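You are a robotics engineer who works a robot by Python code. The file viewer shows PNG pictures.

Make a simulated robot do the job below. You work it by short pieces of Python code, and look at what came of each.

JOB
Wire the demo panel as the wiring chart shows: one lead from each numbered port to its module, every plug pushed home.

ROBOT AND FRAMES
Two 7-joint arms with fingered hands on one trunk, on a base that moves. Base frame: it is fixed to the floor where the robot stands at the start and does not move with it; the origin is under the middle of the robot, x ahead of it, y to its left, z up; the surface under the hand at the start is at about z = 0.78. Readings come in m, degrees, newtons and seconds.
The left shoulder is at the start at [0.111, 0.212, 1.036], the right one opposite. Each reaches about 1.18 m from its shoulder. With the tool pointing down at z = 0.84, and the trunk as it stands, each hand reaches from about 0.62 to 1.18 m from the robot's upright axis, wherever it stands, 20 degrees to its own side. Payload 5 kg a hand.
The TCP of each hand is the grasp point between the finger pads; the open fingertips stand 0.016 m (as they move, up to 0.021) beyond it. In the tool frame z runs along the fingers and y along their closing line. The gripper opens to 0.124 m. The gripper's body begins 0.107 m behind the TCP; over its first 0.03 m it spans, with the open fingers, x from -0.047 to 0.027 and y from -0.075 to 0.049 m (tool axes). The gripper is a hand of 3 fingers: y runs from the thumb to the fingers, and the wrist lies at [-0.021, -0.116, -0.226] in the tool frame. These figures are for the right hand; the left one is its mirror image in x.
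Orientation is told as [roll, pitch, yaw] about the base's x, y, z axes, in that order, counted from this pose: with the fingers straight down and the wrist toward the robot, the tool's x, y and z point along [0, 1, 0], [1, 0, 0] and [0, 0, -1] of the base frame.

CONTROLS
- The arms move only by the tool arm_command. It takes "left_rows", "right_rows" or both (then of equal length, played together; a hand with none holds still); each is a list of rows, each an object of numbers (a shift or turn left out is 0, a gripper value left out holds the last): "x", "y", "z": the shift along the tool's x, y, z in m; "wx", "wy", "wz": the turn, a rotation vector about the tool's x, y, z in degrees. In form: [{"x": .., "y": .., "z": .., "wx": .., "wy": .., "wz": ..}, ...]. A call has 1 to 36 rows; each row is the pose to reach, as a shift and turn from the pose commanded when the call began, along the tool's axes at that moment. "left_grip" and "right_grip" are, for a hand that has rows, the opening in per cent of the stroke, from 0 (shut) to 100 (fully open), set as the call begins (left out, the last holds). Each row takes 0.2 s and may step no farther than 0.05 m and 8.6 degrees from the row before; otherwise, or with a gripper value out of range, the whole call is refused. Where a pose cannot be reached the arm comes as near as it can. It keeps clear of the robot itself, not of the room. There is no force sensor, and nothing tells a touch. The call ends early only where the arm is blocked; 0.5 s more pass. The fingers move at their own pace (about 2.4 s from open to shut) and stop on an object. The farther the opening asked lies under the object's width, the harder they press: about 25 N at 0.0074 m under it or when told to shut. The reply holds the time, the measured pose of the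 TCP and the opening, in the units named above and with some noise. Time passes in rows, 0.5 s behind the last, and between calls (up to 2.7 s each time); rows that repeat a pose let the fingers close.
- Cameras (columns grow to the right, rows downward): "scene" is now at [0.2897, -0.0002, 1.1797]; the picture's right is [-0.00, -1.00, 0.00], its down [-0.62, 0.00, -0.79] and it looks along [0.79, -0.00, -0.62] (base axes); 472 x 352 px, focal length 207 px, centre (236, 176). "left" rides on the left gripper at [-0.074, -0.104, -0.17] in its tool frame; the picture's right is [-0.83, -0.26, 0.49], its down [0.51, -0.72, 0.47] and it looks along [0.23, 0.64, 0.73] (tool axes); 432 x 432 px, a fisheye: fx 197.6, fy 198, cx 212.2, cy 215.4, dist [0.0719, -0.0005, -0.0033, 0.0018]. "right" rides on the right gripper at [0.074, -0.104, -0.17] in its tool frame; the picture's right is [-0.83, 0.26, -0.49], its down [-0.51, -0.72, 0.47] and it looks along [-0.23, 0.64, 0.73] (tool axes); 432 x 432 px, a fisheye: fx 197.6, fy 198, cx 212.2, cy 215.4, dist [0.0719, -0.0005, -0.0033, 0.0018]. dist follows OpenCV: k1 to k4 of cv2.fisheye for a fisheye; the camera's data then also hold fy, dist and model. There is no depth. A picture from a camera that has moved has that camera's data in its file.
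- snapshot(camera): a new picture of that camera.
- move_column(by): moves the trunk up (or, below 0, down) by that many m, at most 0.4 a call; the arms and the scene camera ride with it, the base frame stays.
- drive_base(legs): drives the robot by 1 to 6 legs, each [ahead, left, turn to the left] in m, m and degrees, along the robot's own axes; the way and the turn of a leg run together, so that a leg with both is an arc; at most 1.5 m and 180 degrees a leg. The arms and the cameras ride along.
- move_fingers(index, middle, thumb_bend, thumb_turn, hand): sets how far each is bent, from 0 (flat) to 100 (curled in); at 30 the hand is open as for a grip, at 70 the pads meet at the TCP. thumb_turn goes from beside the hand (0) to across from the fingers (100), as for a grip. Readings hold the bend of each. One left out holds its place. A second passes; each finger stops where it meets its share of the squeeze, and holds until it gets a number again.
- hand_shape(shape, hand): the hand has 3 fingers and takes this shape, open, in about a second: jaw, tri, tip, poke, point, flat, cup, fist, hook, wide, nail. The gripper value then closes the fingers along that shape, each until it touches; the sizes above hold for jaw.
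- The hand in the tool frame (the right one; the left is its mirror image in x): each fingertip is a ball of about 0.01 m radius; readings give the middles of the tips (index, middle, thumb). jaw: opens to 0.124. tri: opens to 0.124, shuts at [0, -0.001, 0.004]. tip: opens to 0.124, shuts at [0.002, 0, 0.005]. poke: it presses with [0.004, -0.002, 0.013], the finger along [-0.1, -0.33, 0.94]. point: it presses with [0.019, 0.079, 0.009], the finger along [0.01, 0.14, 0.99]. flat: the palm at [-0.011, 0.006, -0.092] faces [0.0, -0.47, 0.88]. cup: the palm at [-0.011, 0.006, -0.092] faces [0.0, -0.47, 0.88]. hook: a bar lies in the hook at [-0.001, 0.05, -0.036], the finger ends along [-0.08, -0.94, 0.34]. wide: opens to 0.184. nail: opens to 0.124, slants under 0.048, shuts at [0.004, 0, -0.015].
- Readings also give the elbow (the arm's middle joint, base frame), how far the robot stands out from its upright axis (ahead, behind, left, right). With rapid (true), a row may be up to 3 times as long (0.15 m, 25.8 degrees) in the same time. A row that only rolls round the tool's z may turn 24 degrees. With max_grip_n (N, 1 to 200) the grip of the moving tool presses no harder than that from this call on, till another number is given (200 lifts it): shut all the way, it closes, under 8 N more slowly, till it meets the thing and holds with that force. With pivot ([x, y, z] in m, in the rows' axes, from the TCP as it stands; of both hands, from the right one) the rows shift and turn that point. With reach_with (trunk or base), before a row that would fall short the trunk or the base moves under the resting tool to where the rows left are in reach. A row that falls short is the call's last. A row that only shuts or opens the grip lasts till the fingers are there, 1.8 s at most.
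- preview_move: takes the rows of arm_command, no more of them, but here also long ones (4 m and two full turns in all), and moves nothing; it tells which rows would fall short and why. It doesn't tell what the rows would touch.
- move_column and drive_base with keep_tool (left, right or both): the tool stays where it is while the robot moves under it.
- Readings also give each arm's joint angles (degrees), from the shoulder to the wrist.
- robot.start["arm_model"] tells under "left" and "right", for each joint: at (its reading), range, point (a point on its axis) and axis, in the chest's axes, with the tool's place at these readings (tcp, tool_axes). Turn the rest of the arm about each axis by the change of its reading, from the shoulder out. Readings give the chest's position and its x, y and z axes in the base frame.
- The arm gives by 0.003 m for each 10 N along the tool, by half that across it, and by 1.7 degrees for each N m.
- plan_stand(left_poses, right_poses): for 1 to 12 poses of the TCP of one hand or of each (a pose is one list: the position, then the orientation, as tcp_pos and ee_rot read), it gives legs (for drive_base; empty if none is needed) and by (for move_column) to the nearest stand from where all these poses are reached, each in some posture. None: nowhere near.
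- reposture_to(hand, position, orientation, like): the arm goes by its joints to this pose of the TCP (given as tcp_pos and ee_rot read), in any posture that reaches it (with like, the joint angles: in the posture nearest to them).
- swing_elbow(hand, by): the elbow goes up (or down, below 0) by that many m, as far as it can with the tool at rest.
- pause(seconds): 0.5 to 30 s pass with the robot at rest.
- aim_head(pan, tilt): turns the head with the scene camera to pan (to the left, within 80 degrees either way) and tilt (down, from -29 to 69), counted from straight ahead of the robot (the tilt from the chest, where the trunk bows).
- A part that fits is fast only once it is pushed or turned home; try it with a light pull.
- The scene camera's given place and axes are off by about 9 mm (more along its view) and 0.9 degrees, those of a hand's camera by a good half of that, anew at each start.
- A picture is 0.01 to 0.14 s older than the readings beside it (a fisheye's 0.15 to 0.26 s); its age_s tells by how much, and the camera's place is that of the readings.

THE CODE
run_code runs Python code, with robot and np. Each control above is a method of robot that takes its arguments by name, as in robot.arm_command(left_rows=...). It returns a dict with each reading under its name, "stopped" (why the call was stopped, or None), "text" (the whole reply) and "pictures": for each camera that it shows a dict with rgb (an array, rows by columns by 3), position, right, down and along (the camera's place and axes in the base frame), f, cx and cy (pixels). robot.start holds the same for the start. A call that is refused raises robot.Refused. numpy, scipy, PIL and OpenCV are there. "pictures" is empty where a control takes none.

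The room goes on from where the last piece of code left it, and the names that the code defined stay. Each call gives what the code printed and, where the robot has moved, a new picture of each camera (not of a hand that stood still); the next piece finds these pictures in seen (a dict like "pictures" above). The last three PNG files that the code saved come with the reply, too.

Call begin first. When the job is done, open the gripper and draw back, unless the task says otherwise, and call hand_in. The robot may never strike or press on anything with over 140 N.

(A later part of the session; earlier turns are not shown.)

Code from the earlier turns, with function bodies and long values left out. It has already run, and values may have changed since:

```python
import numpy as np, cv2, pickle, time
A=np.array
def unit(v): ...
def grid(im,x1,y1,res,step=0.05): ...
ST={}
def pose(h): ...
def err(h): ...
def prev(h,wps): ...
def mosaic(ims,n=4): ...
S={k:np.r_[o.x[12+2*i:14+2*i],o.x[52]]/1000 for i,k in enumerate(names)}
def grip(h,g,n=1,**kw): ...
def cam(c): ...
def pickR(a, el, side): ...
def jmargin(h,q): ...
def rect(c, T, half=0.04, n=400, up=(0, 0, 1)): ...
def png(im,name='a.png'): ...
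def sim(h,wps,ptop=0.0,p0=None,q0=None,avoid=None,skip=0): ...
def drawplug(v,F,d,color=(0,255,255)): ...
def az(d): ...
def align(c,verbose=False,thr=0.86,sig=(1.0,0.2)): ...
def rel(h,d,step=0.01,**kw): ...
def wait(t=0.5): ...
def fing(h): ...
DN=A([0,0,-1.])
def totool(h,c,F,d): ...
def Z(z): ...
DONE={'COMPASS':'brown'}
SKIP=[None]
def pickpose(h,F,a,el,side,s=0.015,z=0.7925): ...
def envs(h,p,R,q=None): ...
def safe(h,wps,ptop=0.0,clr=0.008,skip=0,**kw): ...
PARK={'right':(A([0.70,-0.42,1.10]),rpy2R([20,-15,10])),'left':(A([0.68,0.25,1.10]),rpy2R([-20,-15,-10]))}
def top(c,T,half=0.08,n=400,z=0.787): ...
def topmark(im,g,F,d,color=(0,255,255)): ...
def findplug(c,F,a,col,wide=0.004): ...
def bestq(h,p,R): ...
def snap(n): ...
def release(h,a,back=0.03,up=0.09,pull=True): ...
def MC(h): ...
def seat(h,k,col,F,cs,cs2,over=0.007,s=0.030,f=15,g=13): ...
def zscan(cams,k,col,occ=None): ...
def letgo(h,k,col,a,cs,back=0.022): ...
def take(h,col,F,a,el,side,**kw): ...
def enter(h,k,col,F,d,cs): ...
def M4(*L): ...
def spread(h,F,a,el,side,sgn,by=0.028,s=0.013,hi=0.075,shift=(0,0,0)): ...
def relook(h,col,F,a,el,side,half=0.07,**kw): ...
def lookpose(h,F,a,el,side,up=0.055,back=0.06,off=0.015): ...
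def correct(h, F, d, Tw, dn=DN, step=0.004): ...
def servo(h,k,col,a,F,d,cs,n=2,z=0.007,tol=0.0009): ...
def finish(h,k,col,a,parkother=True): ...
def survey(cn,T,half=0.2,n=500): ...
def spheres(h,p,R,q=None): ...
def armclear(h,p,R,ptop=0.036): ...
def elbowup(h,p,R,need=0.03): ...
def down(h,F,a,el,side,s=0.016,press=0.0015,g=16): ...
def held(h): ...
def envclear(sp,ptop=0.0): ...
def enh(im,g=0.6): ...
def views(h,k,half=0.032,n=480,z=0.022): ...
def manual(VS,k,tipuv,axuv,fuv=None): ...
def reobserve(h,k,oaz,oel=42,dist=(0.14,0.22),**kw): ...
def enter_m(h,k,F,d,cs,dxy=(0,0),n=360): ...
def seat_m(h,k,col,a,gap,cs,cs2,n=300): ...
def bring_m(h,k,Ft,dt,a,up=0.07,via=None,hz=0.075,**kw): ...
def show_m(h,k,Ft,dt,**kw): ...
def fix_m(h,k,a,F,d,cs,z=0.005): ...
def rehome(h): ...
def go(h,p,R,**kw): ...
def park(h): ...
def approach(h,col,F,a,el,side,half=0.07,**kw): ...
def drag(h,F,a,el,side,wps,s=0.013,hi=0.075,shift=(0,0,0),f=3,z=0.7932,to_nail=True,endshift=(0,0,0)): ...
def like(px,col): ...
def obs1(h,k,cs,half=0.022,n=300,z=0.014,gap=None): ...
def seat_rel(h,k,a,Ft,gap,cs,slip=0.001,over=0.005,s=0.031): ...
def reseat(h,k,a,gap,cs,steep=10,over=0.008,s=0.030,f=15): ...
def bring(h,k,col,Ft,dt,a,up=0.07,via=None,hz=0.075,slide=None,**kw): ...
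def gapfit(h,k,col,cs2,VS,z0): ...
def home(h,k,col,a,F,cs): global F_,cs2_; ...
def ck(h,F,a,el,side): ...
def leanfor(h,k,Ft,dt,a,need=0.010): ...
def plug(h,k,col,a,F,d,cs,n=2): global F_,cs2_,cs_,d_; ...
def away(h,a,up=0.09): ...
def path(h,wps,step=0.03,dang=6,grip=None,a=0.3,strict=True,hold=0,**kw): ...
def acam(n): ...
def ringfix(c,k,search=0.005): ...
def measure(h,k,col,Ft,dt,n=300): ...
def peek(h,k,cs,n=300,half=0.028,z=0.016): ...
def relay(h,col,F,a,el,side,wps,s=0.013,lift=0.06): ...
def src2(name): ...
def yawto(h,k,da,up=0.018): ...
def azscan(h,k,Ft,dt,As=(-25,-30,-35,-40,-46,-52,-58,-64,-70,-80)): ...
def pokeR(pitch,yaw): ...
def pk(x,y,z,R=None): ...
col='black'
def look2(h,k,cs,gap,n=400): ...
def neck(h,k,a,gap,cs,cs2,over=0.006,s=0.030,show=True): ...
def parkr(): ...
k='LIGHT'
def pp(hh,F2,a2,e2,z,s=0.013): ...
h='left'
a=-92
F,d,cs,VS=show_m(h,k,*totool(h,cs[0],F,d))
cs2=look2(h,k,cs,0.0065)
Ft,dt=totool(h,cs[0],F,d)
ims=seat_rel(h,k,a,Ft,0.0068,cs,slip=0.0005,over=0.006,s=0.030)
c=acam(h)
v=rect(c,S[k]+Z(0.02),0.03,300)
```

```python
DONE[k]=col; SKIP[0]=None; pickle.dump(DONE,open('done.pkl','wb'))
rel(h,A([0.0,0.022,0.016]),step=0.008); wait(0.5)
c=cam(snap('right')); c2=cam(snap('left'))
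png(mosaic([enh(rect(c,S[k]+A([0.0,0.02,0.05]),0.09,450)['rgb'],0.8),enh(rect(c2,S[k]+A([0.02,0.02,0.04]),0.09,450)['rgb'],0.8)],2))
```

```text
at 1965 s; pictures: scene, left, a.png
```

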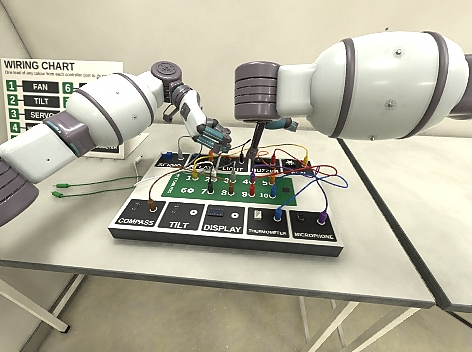

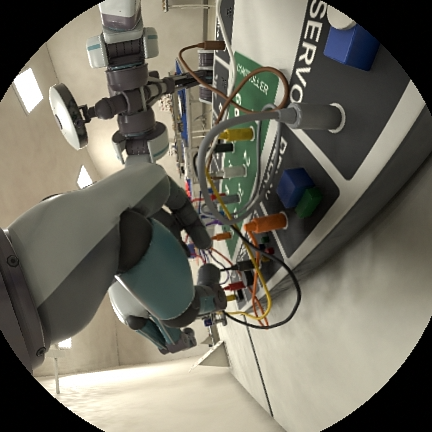

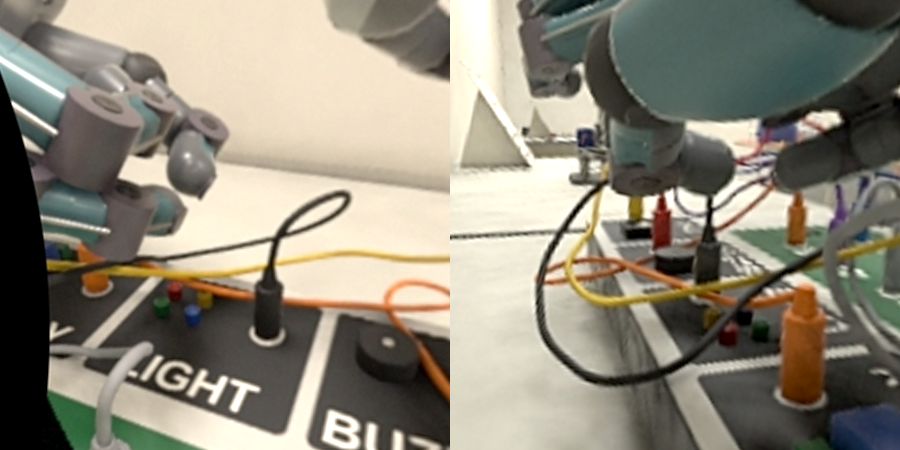

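```python
rel(h,Z(0.10),step=0.015)
p,R=pose('right'); safe('right',[(p+A([0.0,-0.05,0.07]),R)],clr=0.0); parkr(); park('left')
png(survey('left',(0.72,0.20),0.20,700))
```

```text
at 1979 s; pictures: scene, right, left, a.png
```

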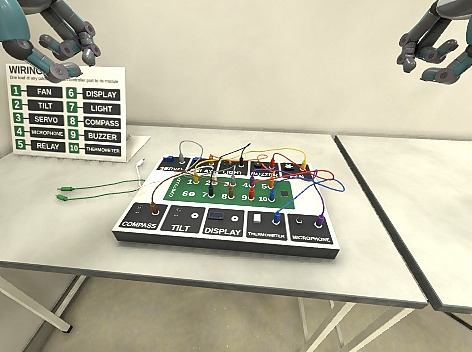

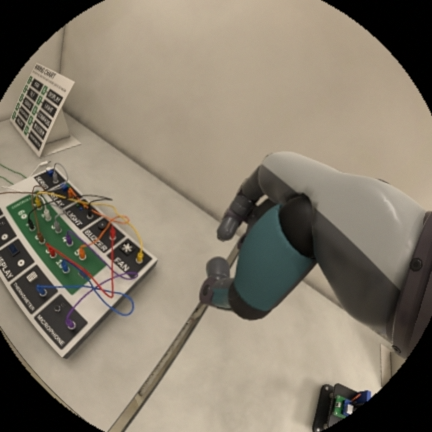

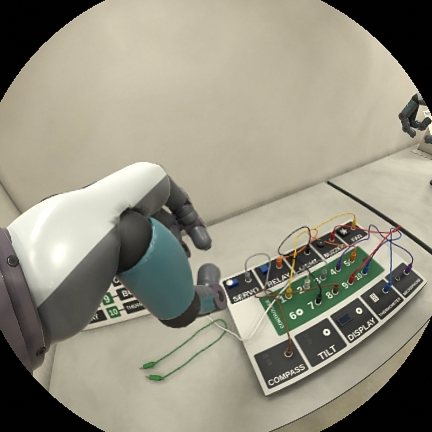

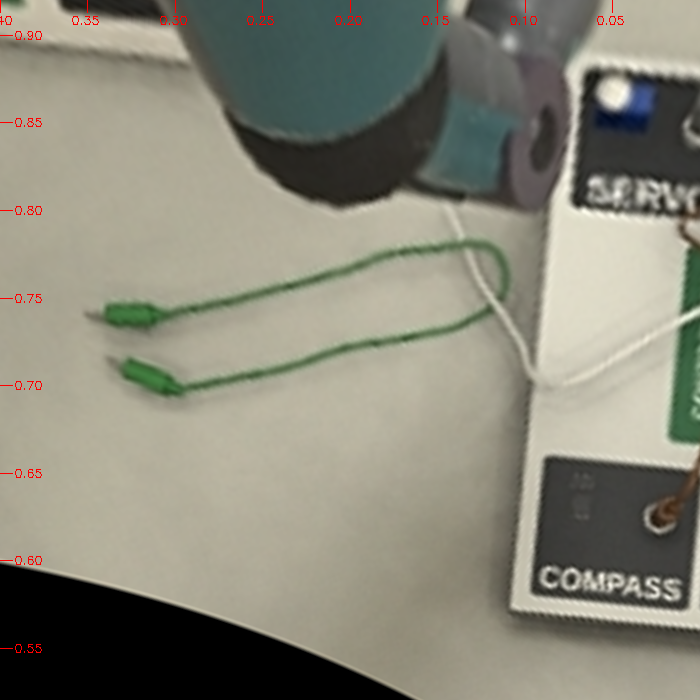

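```python
def yawscan(hh,P,el_=90,rng=range(-180,180,20)):
    out=[]
    for y in rng:
        p,R=pickpose(hh,np.r_[P,0.787],y-90,el_,-1,0.0)
        try: q=bestq(hh,p,R)
        except Exception: q=None
        if q is None: continue
        e=envs(hh,p,R,q); e.pop('table'); out.append((y,int(jmargin(hh,q)),min(e.values())))
    print(hh,P,out)
for hh in('left','right'):
    for P in [(0.66,0.32),(0.62,0.22)]: yawscan(hh,P)
azscan('left','6',A([-0.0125,-0.002,-0.001]),unit([-0.78,-0.08,0.62]),As=(-20,-30,-40,-46,-52,-58,-64,-70))
azscan('left','DISPLAY',A([-0.0125,-0.002,-0.001]),unit([-0.78,-0.08,0.62]),As=(-20,-30,-40,-50,-60))
azscan('right','DISPLAY',A([0.0125,-0.002,-0.001]),unit([0.78,-0.08,0.62]),As=(20,30,40,50,60)); SKIP[0]=None
```

```text
left (0.66, 0.32) [(-180, 9, 145), (-160, 8, 144), (-140, 16, 155), (-120, 25, 154), (-100, 26, 149), (-80, 38, 150), (-60, 41, 158), (-40, 34, 155), (-20, 28, 146), (0, 23, 142), (20, 20, 145), (40, 19, 139), (60, 17, 139), (80, 11, 148), (100, 5, 156), (120, 3, 148), (140, 2, 137), (160, 9, 139)]
left (0.62, 0.22) [(-180, 8, 79), (-160, 16, 68), (-140, 22, 61), (-120, 24, 51), (-100, 32, 45), (-80, 33, 47), (-60, 27, 55), (-40, 21, 68), (-20, 15, 86), (0, 11, 92), (20, 8, 78), (40, 9, 67), (60, 8, 58), (80, 5, 54), (100, 4, 54), (120, 11, 60), (140, 7, 71), (160, 7, 86)]
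right (0.66, 0.32) [(0, 0, 102), (20, 5, 81), (40, 9, 68), (60, 11, 61), (80, 11, 69), (100, 8, 46), (120, 3, 64)]
right (0.62, 0.22) [(-180, 1, 76), (-40, 2, 65), (-20, 7, 74), (0, 12, 68), (20, 17, 71), (40, 21, 62), (60, 24, 55), (80, 24, 49), (100, 22, 36), (120, 19, 32), (140, 13, 29), (160, 7, 49)]
-20 {'panel': (0, 6), 'posts': (-1, 4), 'chart': (180, 188)} [ 146.   66. -122.  130.   67.   -7.  -46.] 14.0
-30 {'panel': (0, 6), 'posts': (5, 8), 'chart': (175, 181)} [ 151.   64. -127.  125.  -20.   12.   39.] 19.0
-40 {'panel': (0, 6), 'posts': (10, 16), 'chart': (177, 175)} [ 144.   65. -118.  120.  -21.   26.   35.] 24.0
-46 {'panel': (0, 6), 'posts': (11, 16), 'chart': (178, 175)} [ 141.   64. -115.  117.  -20.   34.   32.] 27.0
-52 {'panel': (0, 6), 'posts': (14, 19), 'chart': (173, 177)} [ 139.   63. -112.  113.  -19.   41.   29.] 31.0
-58 {'panel': (0, 6), 'posts': (17, 21), 'chart': (171, 175)} [ 137.   61. -110.  110.  -19.   49.   27.] 33.0
-64 {'panel': (0, 6), 'posts': (13, 18), 'chart': (173, 170)} [ 135.   59. -108.  106.  -19.   56.   25.] 35.0
-70 {'panel': (0, 6), 'posts': (9, 15), 'chart': (156, 161)} [ 134.   57. -106.  103.  -19.   63.   22.] 36.0
-20 {'panel': (0, 6), 'posts': (-5, 3), 'chart': (274, 276)} [ 130.   58. -104.  142.   24.  -27.   -2.] 2.0
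-30 {'panel': (0, 6), 'posts': (-6, 1), 'chart': (273, 270)} [ 141.   58. -116.  138.   35.  -11.  -15.] 6.0
-40 {'panel': (0, 6), 'posts': (-4, 1), 'chart': (265, 270)} [ 151.   55. -127.  133.   -9.    5.   28.] 11.0
-50 {'panel': (0, 6), 'posts': (0, 3), 'chart': (259, 262)} [ 146.   55. -122.  128.  -15.   19.   30.] 16.0
-60 {'panel': (0, 6), 'posts': (5, 6), 'chart': (258, 257)} [ 142.   55. -116.  122.  -17.   32.   28.] 22.0
20 {'panel': (0, 6), 'posts': (-7, -2), 'chart': (290, 293)} [ 130.   58. -104.  142.   24.  -26.   -3.] 2.0
30 {'panel': (0, 6), 'posts': (-5, -1), 'chart': (294, 297)} [ 141.   58. -116.  138.   36.  -11.  -15.] 6.0
40 {'panel': (0, 6), 'posts': (-1, 1), 'chart': (299, 302)} [ 151.   55. -127.  133.   -9.    6.   29.] 11.0
50 {'panel': (0, 6), 'posts': (1, 5), 'chart': (304, 308)} [ 146.   56. -122.  128.  -15.   19.   30.] 16.0
60 {'panel': (0, 6), 'posts': (2, 5), 'chart': (309, 314)} [ 142.   55. -116.  122.  -17.   33.   28.] 22.0
at 1979 s; pictures: none, as the robot has not moved
```

```python
col='green'; k='6'; h='left'
for a2 in(-60,-70,-80): ck(h,(0.63,0.17),a2,50,-1); ck(h,(0.65,0.18),a2,50,-1); ck(h,(0.64,0.175),a2,90,1)
p,R=lookpose(h,(0.711,0.328),65,90,1,back=-0.0,up=0.07,off=0.0); go(h,p+Z(0.06),R,ptop=0.06); safe(h,[(p,R)],step=0.02,clr=0.002); wait(0.7); c=cam(snap(h))
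im,g=top(c,(0.725,0.315),0.06,480)
G={}
for nm,F0,a0 in [('G1',(0.741,0.34),90),('G2',(0.711,0.328),65)]:
    F,d,info=findplug(c,F0,a0,col); G[nm]=(F,az(d)); print(nm,F,az(d),info); topmark(im,g,F,d)
png(grid(im,*g))
```

```text
(0.63, 0.17) -60 50 -1 [(6, 41, 'panel', [112, 93, -90, 137, 34, -41, 114]), (6, 41, 'panel', [85, 93, -64, 137, 32, -40, 117])]
(0.65, 0.18) -60 50 -1 [(9, 53, 'panel', [112, 92, -89, 134, 36, -40, 112]), (9, 53, 'panel', [85, 92, -63, 134, 35, -39, 113])]
(0.64, 0.175) -60 90 1 [(22, 34, 'panel', [147, 58, -120, 98, -49, 91, 63]), (9, 34, 'panel', [115, 61, -77, 98, 119, -106, -107])]
(0.63, 0.17) -70 50 -1 [(10, 49, 'panel', [112, 94, -89, 133, 48, -31, 95]), (10, 49, 'panel', [87, 94, -65, 133, 46, -30, 97])]
(0.65, 0.18) -70 50 -1 [(13, 61, 'panel', [111, 92, -88, 130, 51, -30, 92]), (13, 61, 'panel', [87, 93, -64, 130, 50, -30, 93])]
(0.64, 0.175) -70 90 1 [(18, 39, 'panel', [146, 56, -118, 98, -51, 96, 56]), (4, 39, 'panel', [116, 59, -78, 98, 117, -110, -115])]
(0.63, 0.17) -80 50 -1 [(15, 57, 'panel', [110, 93, -87, 128, 71, -26, 67]), (15, 57, 'panel', [89, 94, -66, 128, 70, -25, 69])]
(0.65, 0.18) -80 50 -1 [(18, 69, 'panel', [110, 92, -86, 125, 75, -26, 64]), (18, 69, 'panel', [90, 92, -66, 125, 74, -25, 64])]
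(0.64, 0.175) -80 90 1 [(14, 45, 'panel', [144, 55, -116, 98, -55, 100, 49]), (1, 45, 'panel', [120, 57, -82, 98, 116, -113, -123])]
G1 [0.7493 0.3395 0.787 ] 64.94254814309967 [(23, 23, 0.29)]
G2 [0.709  0.3284 0.787 ] 67.2847914698971 [(44, 44, 0.15)]
at 1983 s; pictures: scene, left, a.png
```

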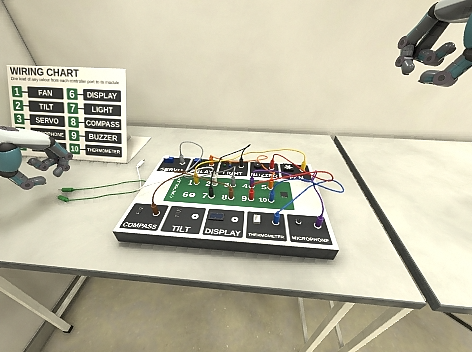

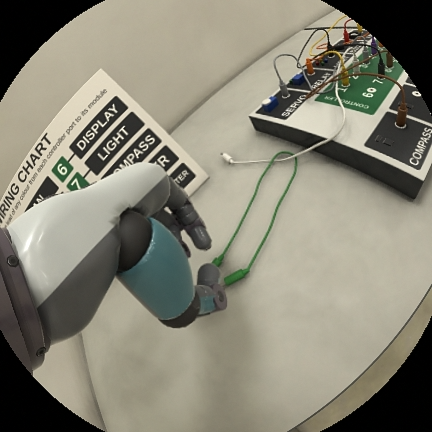

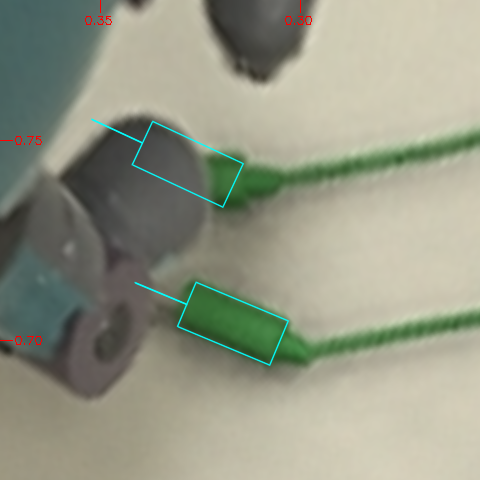

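```python
F,a=G['G2']
spread(h,F,a,90,1,+1,by=0.028,s=0.015,hi=0.075)
p,R=lookpose(h,F,a,90,1,back=-0.025,up=0.07,off=0.0); safe(h,[(p,R)],step=0.02,clr=0.002)
png(survey(h,(0.73,0.30),0.08,480)); print(ST['left_joint angles'])
```

```text
spread [-0.3 -0.6  1.5] [0.7954 0.7972]
[111.8, 83.7, -68.5, 106.0, 90.1, -58.5, -0.7]
at 2000 s; pictures: scene, left, a.png
```

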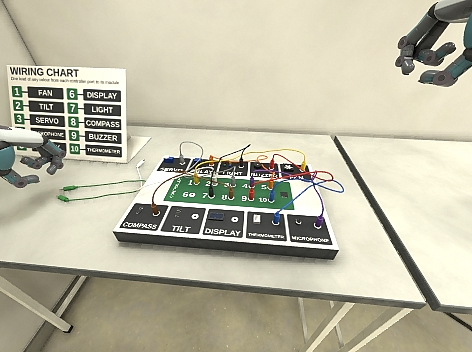

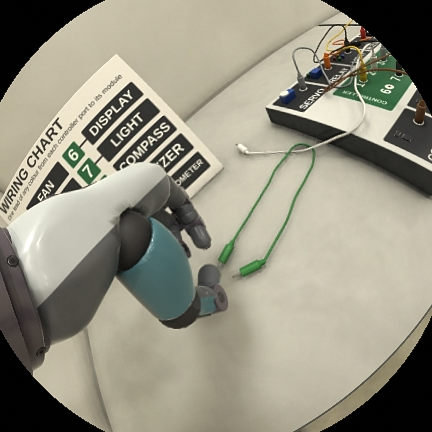

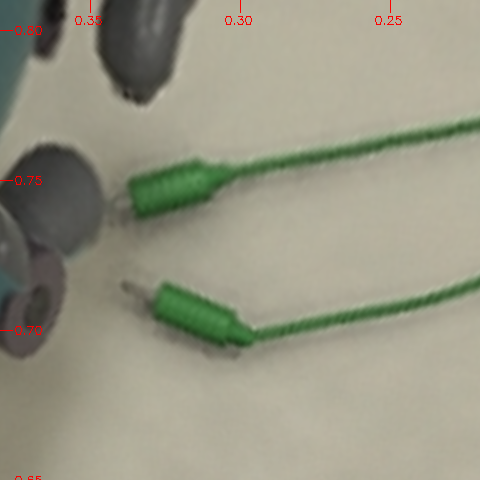

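```python
c=cam(snap(h)); F,d,info=findplug(c,(0.709,0.328),67,col); a=az(d); print(F,a,info)
def ppx(F2,a2,e2,sd,z,s=0.013): p,R=pickpose(h,np.r_[A(F2)[:2],0.787],a2,e2,sd,s); return (p+Z(z),R)
for e2 in (65,78,90,105):
    for ae in (-65,-80):
        W=[ppx(F,a,e2,1,0.03),ppx(F,a,e2,1,0.0),ppx(F,a,e2,1,0.05),ppx((0.70,0.25),10,e2,1,0.11),ppx((0.67,0.22),-50,e2,1,0.11),ppx((0.645,0.24),ae,e2,1,0.04),ppx((0.65,0.17),ae,e2,1,0.0)]
        o=sim(h,W); t=prev(h,W)['text']
        print(e2,ae,{x:o[x] for x in('ik','jm','table','panel','chart','posts')},o['q'],'OK' if 'every row is in reach' in t else t[:150])
```

```text
[0.7097 0.328  0.787 ] 66.49936380116405 [(44, 44, 0.17)]
65 -65 {'ik': 0.0, 'jm': 12.396, 'table': -0.001, 'panel': 0.042, 'chart': 0.111, 'posts': 0.053} [ 108.   66.  -70.   98.  126.  -95. -129.] OK
65 -80 {'ik': 0.0, 'jm': 2.272, 'table': -0.001, 'panel': 0.052, 'chart': 0.111, 'posts': 0.062} [ 109.   62.  -70.   95.  124. -106. -140.] OK
78 -65 {'ik': 0.0, 'jm': 5.042, 'table': -0.0, 'panel': 0.036, 'chart': 0.11, 'posts': 0.046} [ 109.   61.  -69.   98.  120. -104. -118.] OK
78 -80 {'ik': 0.0, 'jm': 0.0, 'table': -0.0, 'panel': 0.045, 'chart': 0.11, 'posts': 0.055} [ 117.   59.  -79.   96.  120. -109. -131.] OK
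90 -65 {'ik': 0.0, 'jm': 0.0, 'table': 0.0, 'panel': 0.031, 'chart': 0.108, 'posts': 0.04} [ 114.   58.  -75.   96.  117. -109. -111.] OK
90 -80 {'ik': 0.0, 'jm': 0.0, 'table': 0.0, 'panel': 0.039, 'chart': 0.108, 'posts': 0.049} [ 127.   56.  -94.   96.  118. -109. -126.] OK
105 -65 {'ik': 0.0, 'jm': 0.0, 'table': -0.0, 'panel': 0.02, 'chart': 0.106, 'posts': 0.031} [ 131.   52. -100.   94.  120. -109. -106.] OK
105 -80 {'ik': 0.0, 'jm': 0.0, 'table': -0.0, 'panel': 0.028, 'chart': 0.106, 'posts': 0.04} [ 138.   49. -110.   96.  118. -109. -119.] OK
at 2000 s; pictures: scene
```

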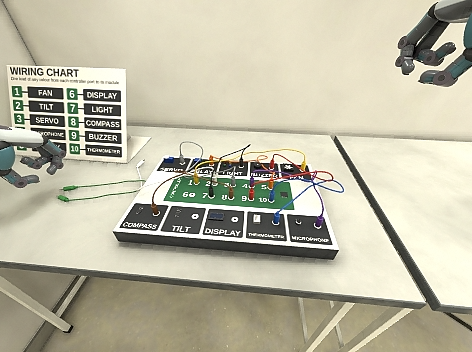

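```python
ims=relay(h,col,F,a,65,1,[((0.70,0.26),10,0.11),((0.665,0.24),-55,0.10),((0.635,0.25),-76,0.035),((0.645,0.175),-76,0.02)],s=0.013,lift=0.05)
png(mosaic(ims+[survey(h,(0.70,0.22),0.14,300)],3)); print(ST['left_joint angles'])
```

```text
down [-0.5  0.9  1.3] w 20.2 I [ -4.6  20.5 -15.6] T [ -2.7 -21.3 -16.7] [0.7918 0.7934] elbow z 1.0192
shut [-0.4  0.5  1.3] w 7.2 I [ -6.5  12.2 -15.1] T [ -1.8 -14.7 -17. ] [0.7905 0.7941]
lift w 4.9 I [ -6.2  12.  -14.1] T [ -2.9 -15.5 -15.8]
carried True
[115.9, 63.9, -69.5, 96.7, 129.8, -107.6, -132.2]
at 2021 s; pictures: scene, left, a.png
```

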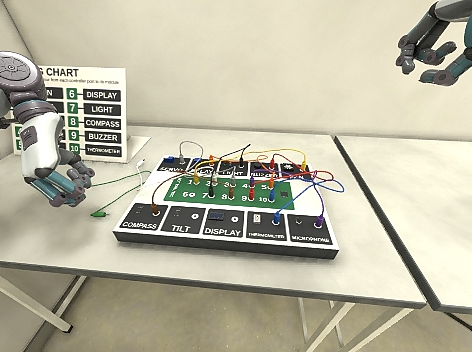

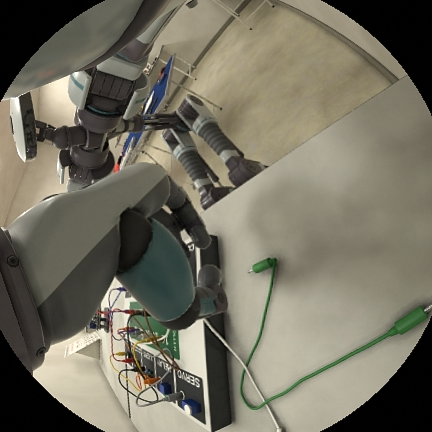

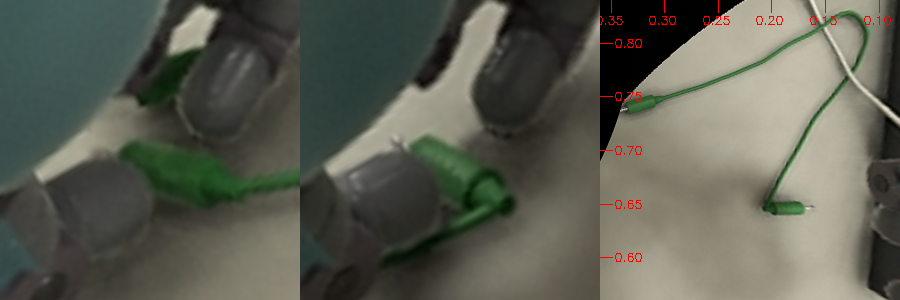

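```python
i0=enh(rect(cam(snap(h)),A([0.83,0.13,0.79]),0.07,400)['rgb'],0.9)
rel(h,Z(0.08),step=0.02)
safe(h,[ppx((0.67,0.24),-20,75,1,0.2),ppx((0.68,0.24),50,85,1,0.2)],step=0.03,dang=8)
F,a,im,info=approach(h,col,(0.645,0.172,0.787),-87,50,-1)
png(mosaic([i0,cv2.resize(im,(400,400))],2))
```

```text
green [0.6458 0.1763 0.787 ] -90.1 [(44, 44, 0.2)]
at 2031 s; pictures: scene, left, a.png
```

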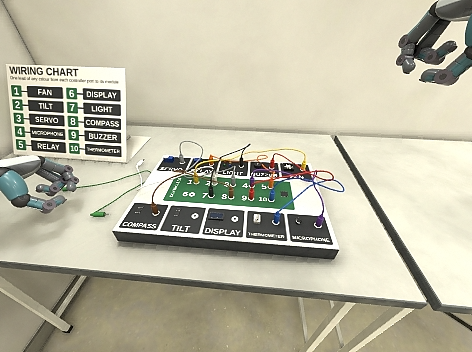

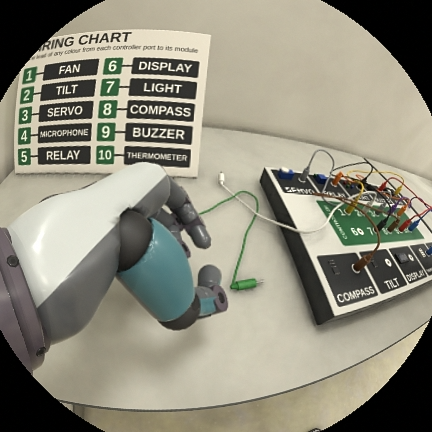

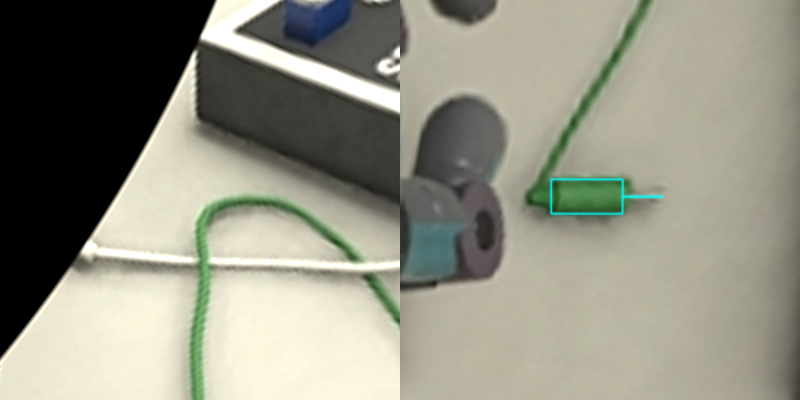

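```python
R_=pickR(a,50,-1)
Ft,dt,ims=take(h,col,F-R_[:,1]*0.0015,a,50,-1,s=0.015,g=15); png(mosaic(ims,2))
azscan(h,k,Ft,dt,As=(-40,-46,-52,-58,-64))
```

```text
down [ 0.5 -0.1  0.4] w 19.9 I [ -4.3  20.1 -14.5] T [ -2.2 -21.1 -16.4] [0.7915 0.7916] elbow z 1.031
shut [ 0.5 -0.1  0.6] w 4.6 I [ -5.5  11.5 -14.4] T [ -3.2 -15.1 -17.2] [0.7924 0.793 ]
lift w 4.8 I [ -5.5  11.5 -14.4] T [ -1.8 -16.8 -17.6]
inhand [-10.   -0.8  -2. ] [-0.765 -0.074  0.64 ] ang 50.2 s 13.7 [(21, 21, 0.24)]
-40 {'panel': (-2, 4), 'posts': (10, 15), 'chart': (176, 173)} [ 145.   64. -119.  119.  -22.   27.   37.] 25.0
-46 {'panel': (-2, 4), 'posts': (11, 16), 'chart': (176, 174)} [ 142.   63. -116.  116.  -21.   34.   34.] 28.0
-52 {'panel': (-2, 4), 'posts': (14, 19), 'chart': (172, 176)} [ 139.   62. -113.  113.  -20.   42.   31.] 31.0
-58 {'panel': (-2, 4), 'posts': (17, 20), 'chart': (170, 173)} [ 137.   60. -111.  109.  -20.   49.   28.] 33.0
-64 {'panel': (-2, 4), 'posts': (13, 17), 'chart': (171, 169)} [ 136.   59. -109.  106.  -20.   56.   26.] 34.0
at 2039 s; pictures: scene, left, a.png
```

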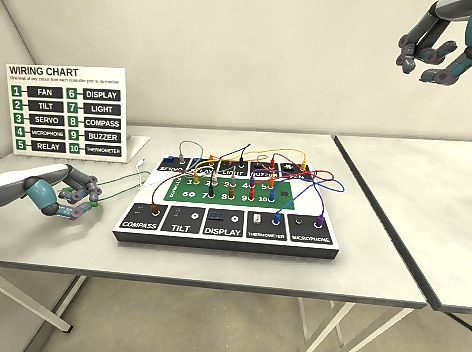

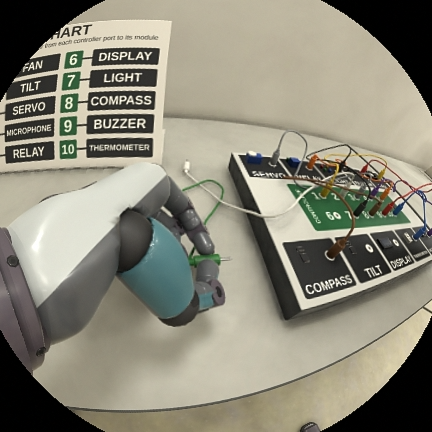

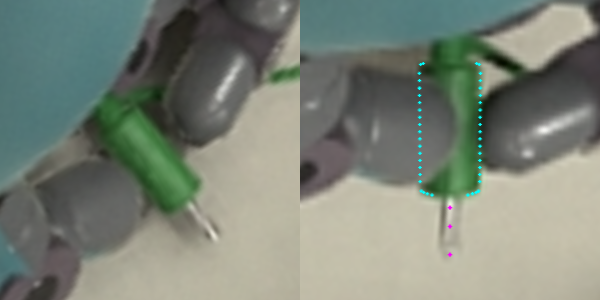

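```python
a=-52
try:
    Ft,dt,F,d,cs,VS=bring(h,k,col,Ft,dt,a,up=0.11,hz=0.075,oaz=-128,oel=36,slide=(-0.012,0,0))
    F,d,cs,VS=show_m(h,k,*totool(h,cs[0],F,d))
except Exception as e: print('ERR',repr(e)[:400])
```

```text
home clearance {'table': 39, 'wall': 412, 'panel': -2, 'chart': 172, 'posts': 14, 'toy': 725} q [ 141.   62. -113.  113.  -20.   43.   33.]
observer az -132 el 39 d 0.207
F [ 0.8  1.9 23.5] tip [1.3 1.4 9.5] d [ 0.04 -0.03 -1.  ] [15, 20] [(33, 0.96), (43, 0.94)]
[(34, (0.96, 0.2, 0.0)), (43, (0.94, 0.4, 0.2))]
model tip [1.4 1.4 9.6] [ 0.036 -0.029 -0.999]
  tip,front,rear px [[227, 332], [230, 230], [236, 40]]
  tip,front,rear px [[240, 305], [235, 221], [226, 55]]
at 2061 s; pictures: scene, right, left, a.png
```

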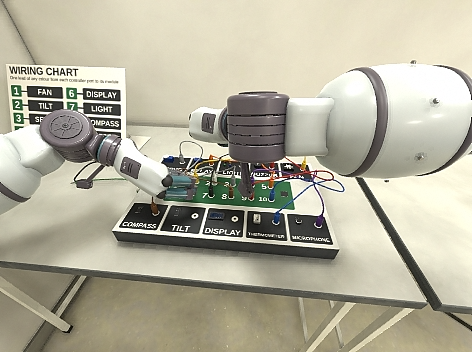

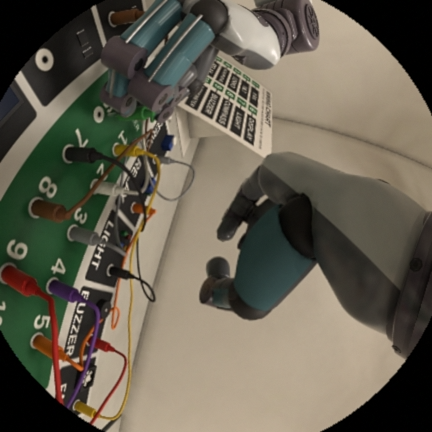

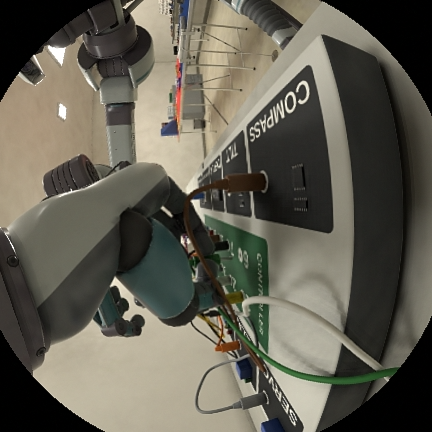

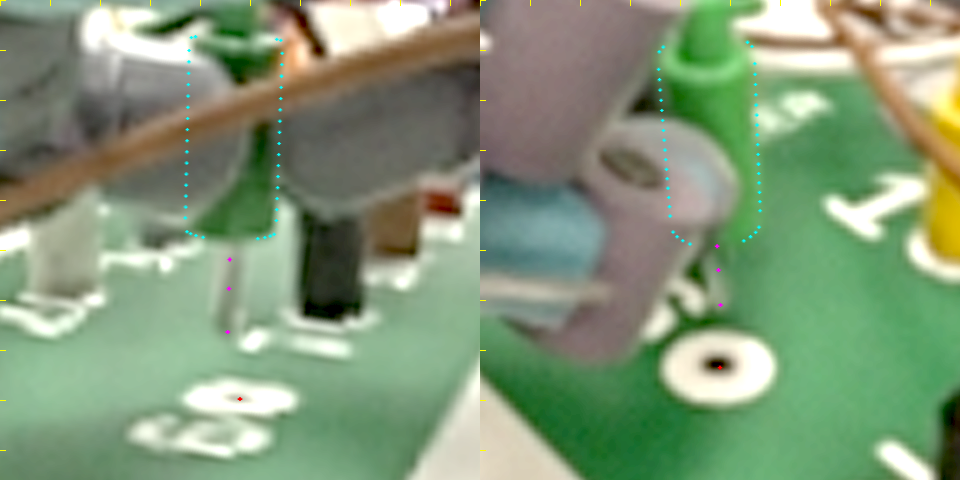

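```python
F,d,cs,VS=servo(h,k,col,a,F,d,cs,n=2,z=0.004)
F,d,cs,VS=show_m(h,k,*totool(h,cs[0],F,d))
```

```text
in-hand 53.4 lean 0
F [ 0.6  0.2 17.5] tip [ 1.  -0.2  3.5] d [ 0.03 -0.03 -1.  ] [17, 15] [(29, 0.94), (42, 0.88)]
in-hand 51.0 lean 0
F [-1.8 -0.6 17.6] tip [-3.2 -0.2  3.7] d [-0.1   0.03 -0.99] [18, 16] [(32, 0.95), (41, 0.89)]
[(31, (0.95, 0.2, -0.2)), (42, (0.89, 0.6, 0.2))]
model tip [-3.2 -0.1  3.7] [-0.101  0.025 -0.995]
  tip,front,rear px [[263, 372], [253, 271], [235, 85]]
  tip,front,rear px [[224, 357], [233, 273], [250, 106]]
at 2070 s; pictures: scene, left, a.png
```

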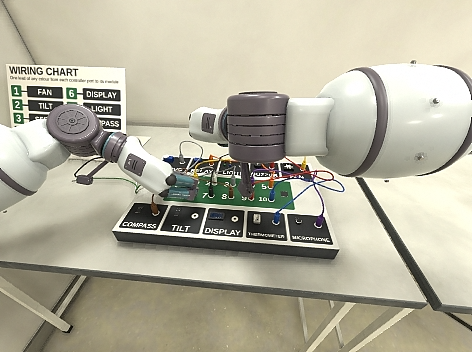

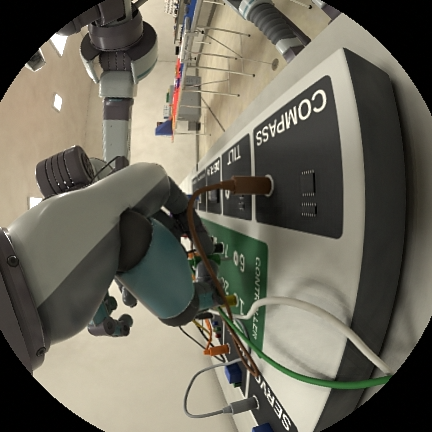

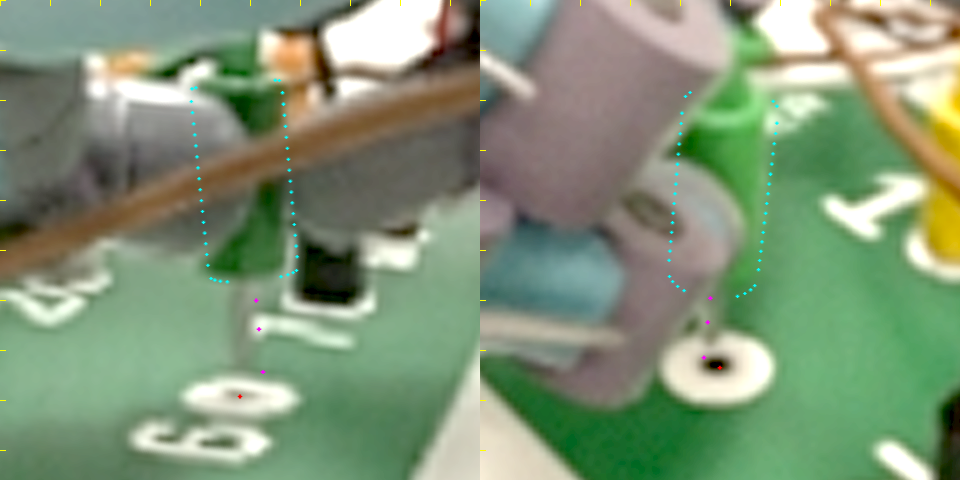

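```python
F,d=manual(VS,k,[(245,370),(230,347)],[(239,85),(245,105)],[(243,271),None])
Ft,dt=fix_m(h,k,a,F,d,cs,z=0.004)
F,d,cs,VS=show_m(h,k,Ft,dt)
```

```text
manual F [-0.5  0.3 17.8] tip [-1.   0.9  3.9] d [-0.03   0.042 -0.999] [ 0.1  0.3  0.  -0.  -0.1  0.1 -0.2  0.  -0.2  0.3]
in-hand 53.9 lean 0 [-0.0113 -0.0018 -0.0033]
[(30, (0.95, 0.4, -0.2)), (42, (0.9, 0.6, 0.2))]
model tip [ 0.8 -0.3  3.7] [ 0. -0. -1.]
  tip,front,rear px [[234, 371], [234, 270], [234, 84]]
  tip,front,rear px [[245, 345], [245, 264], [246, 102]]
at 2071 s; pictures: scene, left, a.png
```

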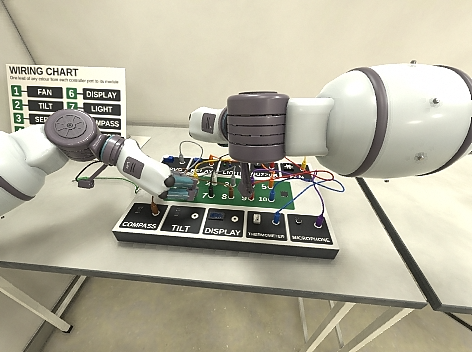

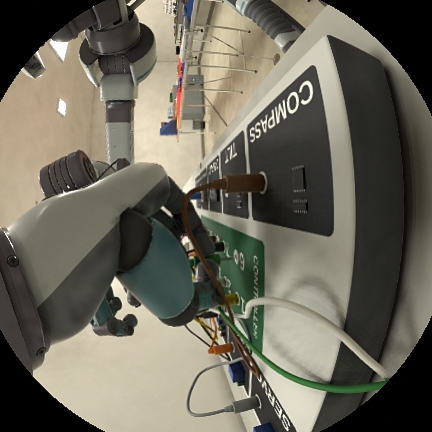

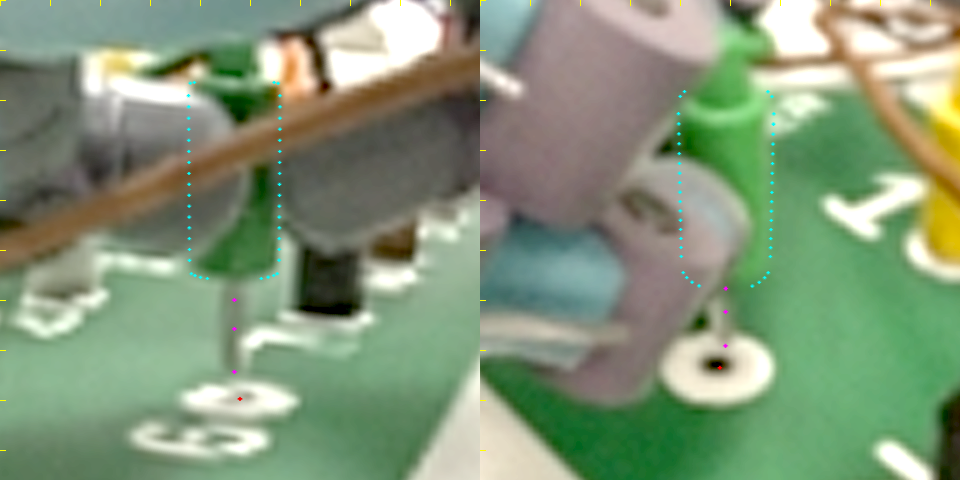

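```python
rel(h,A([-0.0007,0.0,-0.002]),step=0.002); rel(h,-Z(0.005),step=0.0015)
cs2=look2(h,k,cs,0.0107); print(err(h)[0],fing(h))
```

```text
[ 0.3806 -0.4187  0.5318] w 4.6 I [ -5.5  11.5 -14.4] T [ -1.8 -16.8 -17.6]
at 2074 s; pictures: scene, left, a.png
```

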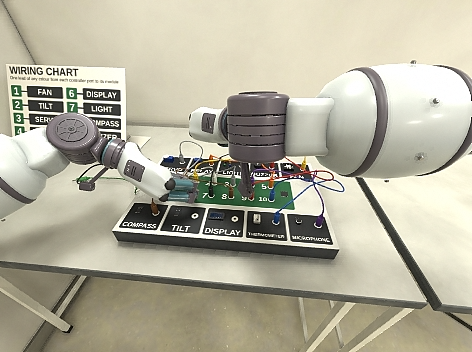

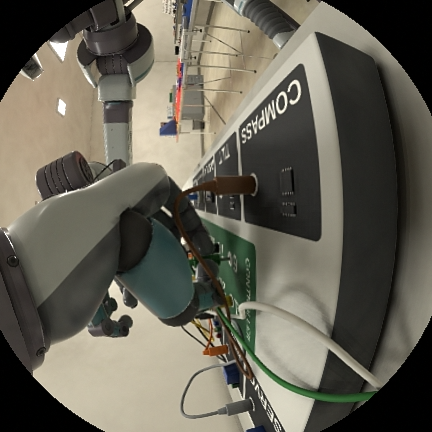

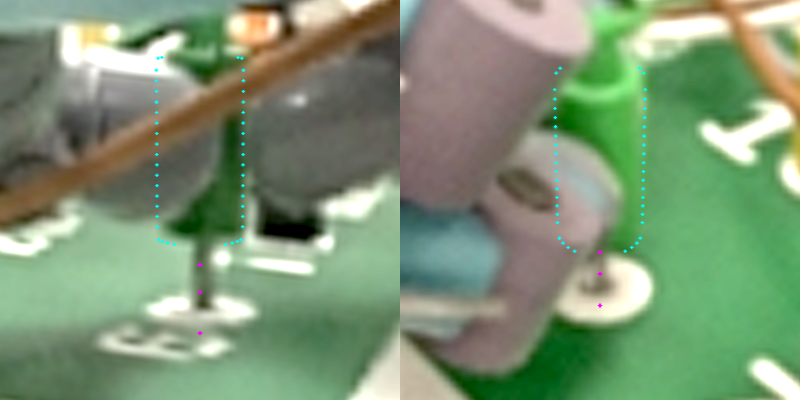

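```python
grip(h,0,max_grip_n=10); rel(h,-Z(0.005),step=0.0015); print(err(h)[0].round(1),fing(h))
cs2=look2(h,k,cs,0.0068)
```

```text
[ 0.2 -0.2 -0.1] w 2.9 I [ -6.2  10.  -14.1] T [ -2.  -15.3 -15.8]
at 2076 s; pictures: scene, left, a.png
```

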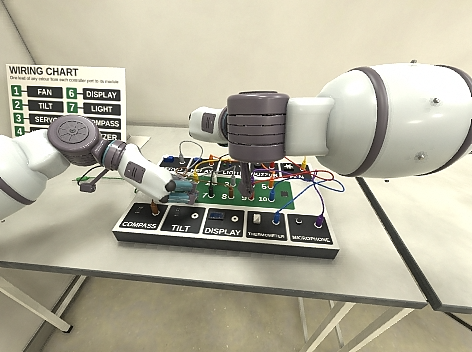

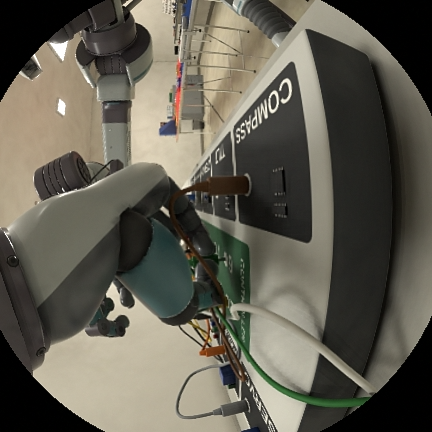

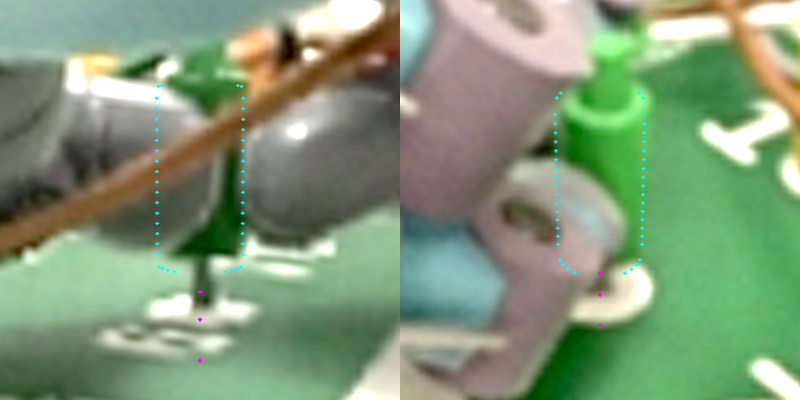

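```python
cs4=neck(h,k,a,0.0087,cs,cs2)
```

```text
al 23 (0.73, 0.2, -0.2)
regrip w 3.8 I [ -6.7  11.2 -14.5] T [ -2.9 -13.9 -15.6] [ 0.0047 -0.0041  0.0188]
pushed [-1.3  1.2  5.2] w 4.7 I [ -6.7  11.2 -14.5] T [  0.6 -14.2 -17.8] [-1.7  1.5 29.3]
at 2088 s; pictures: scene, left, a.png
```

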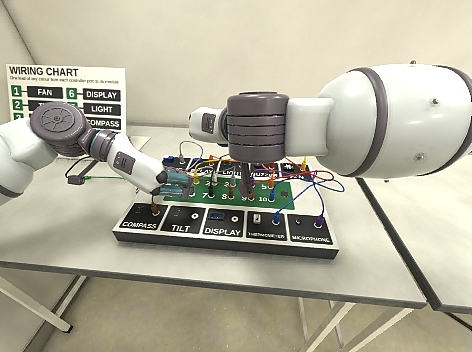

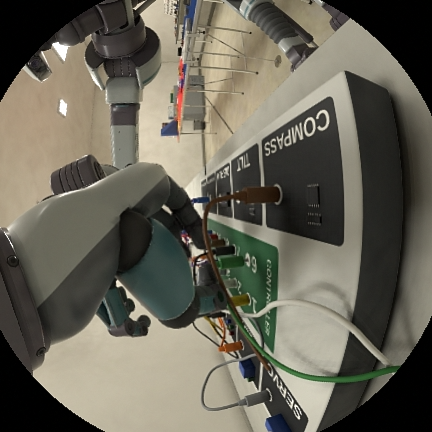

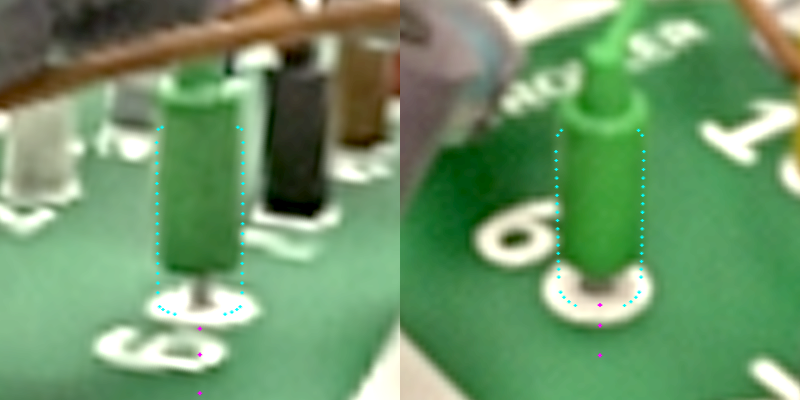

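```python
ims=reseat(h,k,a,0.0063,cs,steep=8,over=0.008,s=0.031,f=15); png(mosaic(ims,4))
```

```text
offset [0.002  0.0008 0.0008] 35
regrip w 3.6 I [ -5.6   9.2 -14.1] T [ -2.4 -15.7 -15.9] [-0.3  0.6 35. ]
pushed [-1.   1.8  4.2] w 3.6 I [ -6.9   9.6 -14.5] T [ -1.3 -15.6 -17. ] [-2.2  2.6 28.8]
pushed [-0.7  0.5  7.9] w 3.4 I [ -6.1   9.7 -13.6] T [ -0.5 -15.  -17.3] [-1.6  0.5 28.9]
at 2103 s; pictures: scene, left, a.png
```

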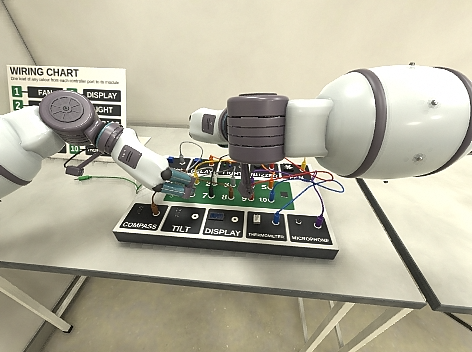

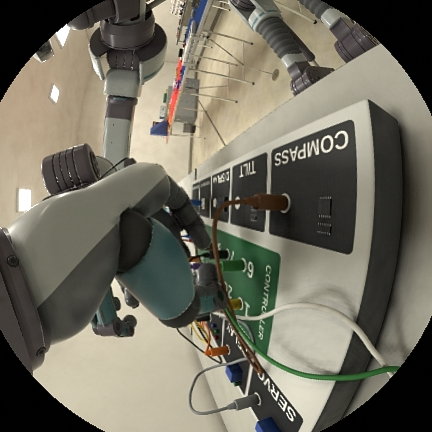

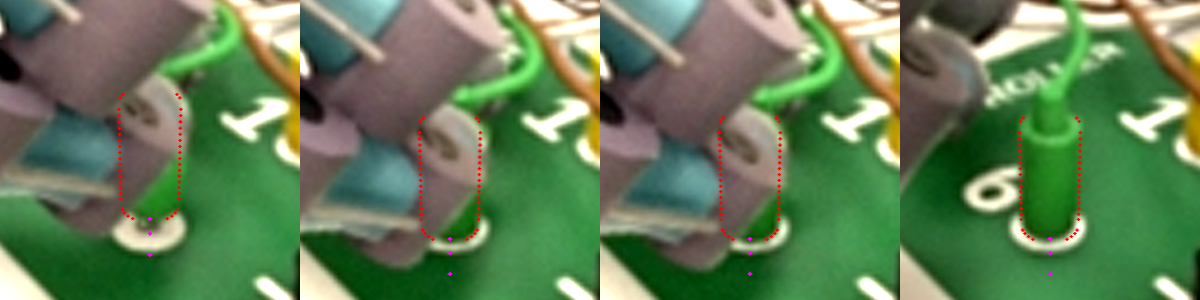

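```python
cs4=look2(h,k,cs,0.0008)
```

```text
at 2104 s; pictures: scene, a.png
```

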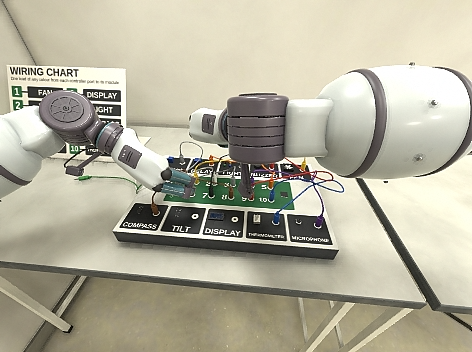

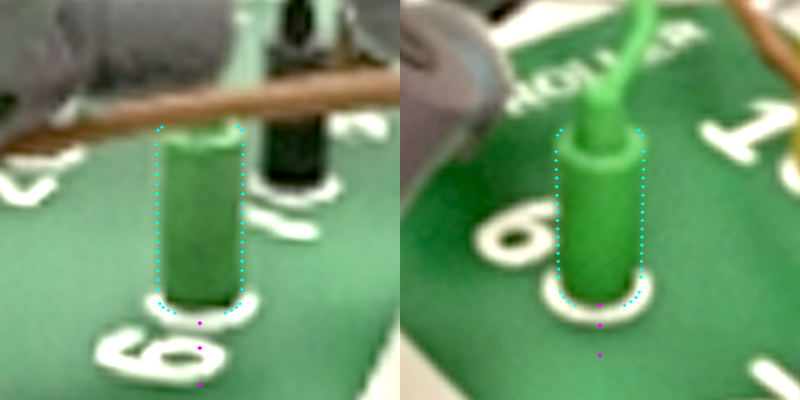

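```python
DONE[k]=col; SKIP[0]=None; pickle.dump(DONE,open('done.pkl','wb'))
p,R=pose('right'); safe('right',[(p+A([0.04,-0.05,0.08]),R)],clr=0.0)
rel(h,A([-0.022,0.0,0.025]),step=0.008); rel(h,A([-0.02,0.0,0.025]),step=0.01); wait(0.5)
c=cam(snap('right')); i1=enh(rect(c,S[k]+A([-0.0,0.04,0.05]),0.11,450)['rgb'],0.9); i2=enh(rect(cam(snap(h)),S[k]+A([0.0,0.02,0.04]),0.09,450)['rgb'],0.9); png(mosaic([i1,i2],2))
```

```text
at 2108 s; pictures: scene, right, left, a.png
```

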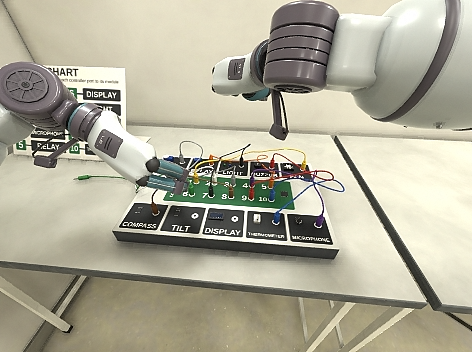

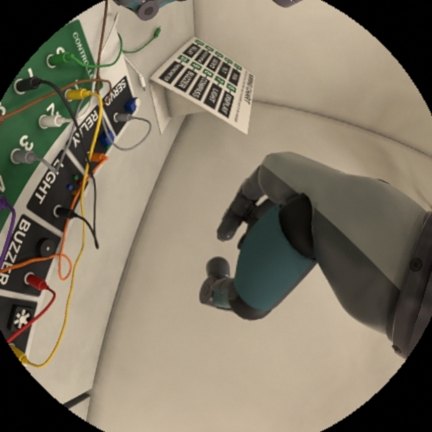

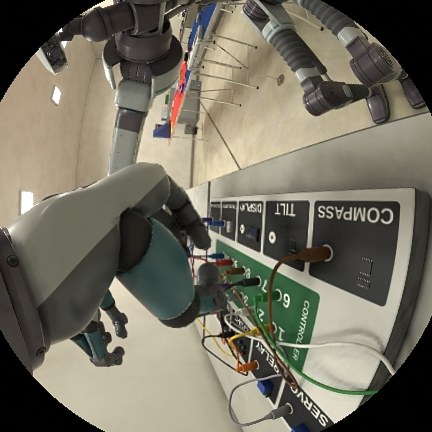

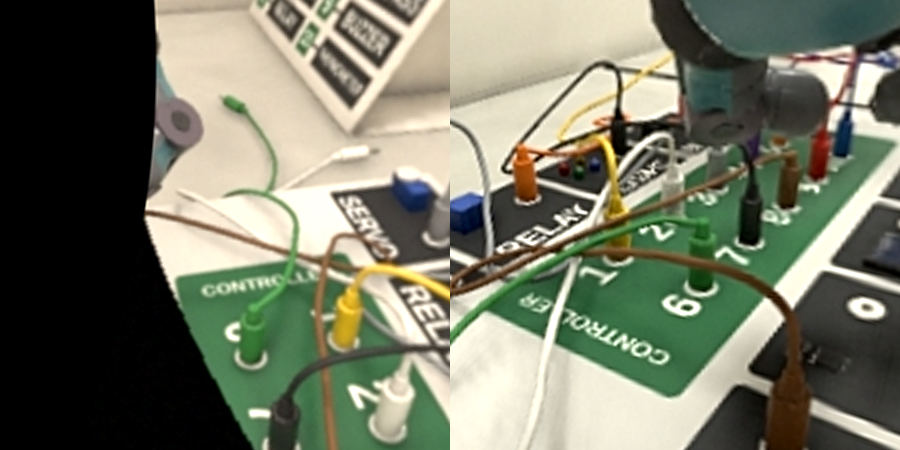

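```python
rel(h,Z(0.06),step=0.02); parkr()
go('left',A([0.74,0.22,1.02]),PARK['left'][1]); 
c=align(cam(snap('left')))
png(mosaic([survey('left',(0.77,0.15),0.17,500),enh(rect(cam(snap('left')),A([0.77,0.10,0.80]),0.1,500)['rgb'],0.9)],2))
```

```text
at 2118 s; pictures: scene, right, left, a.png
```

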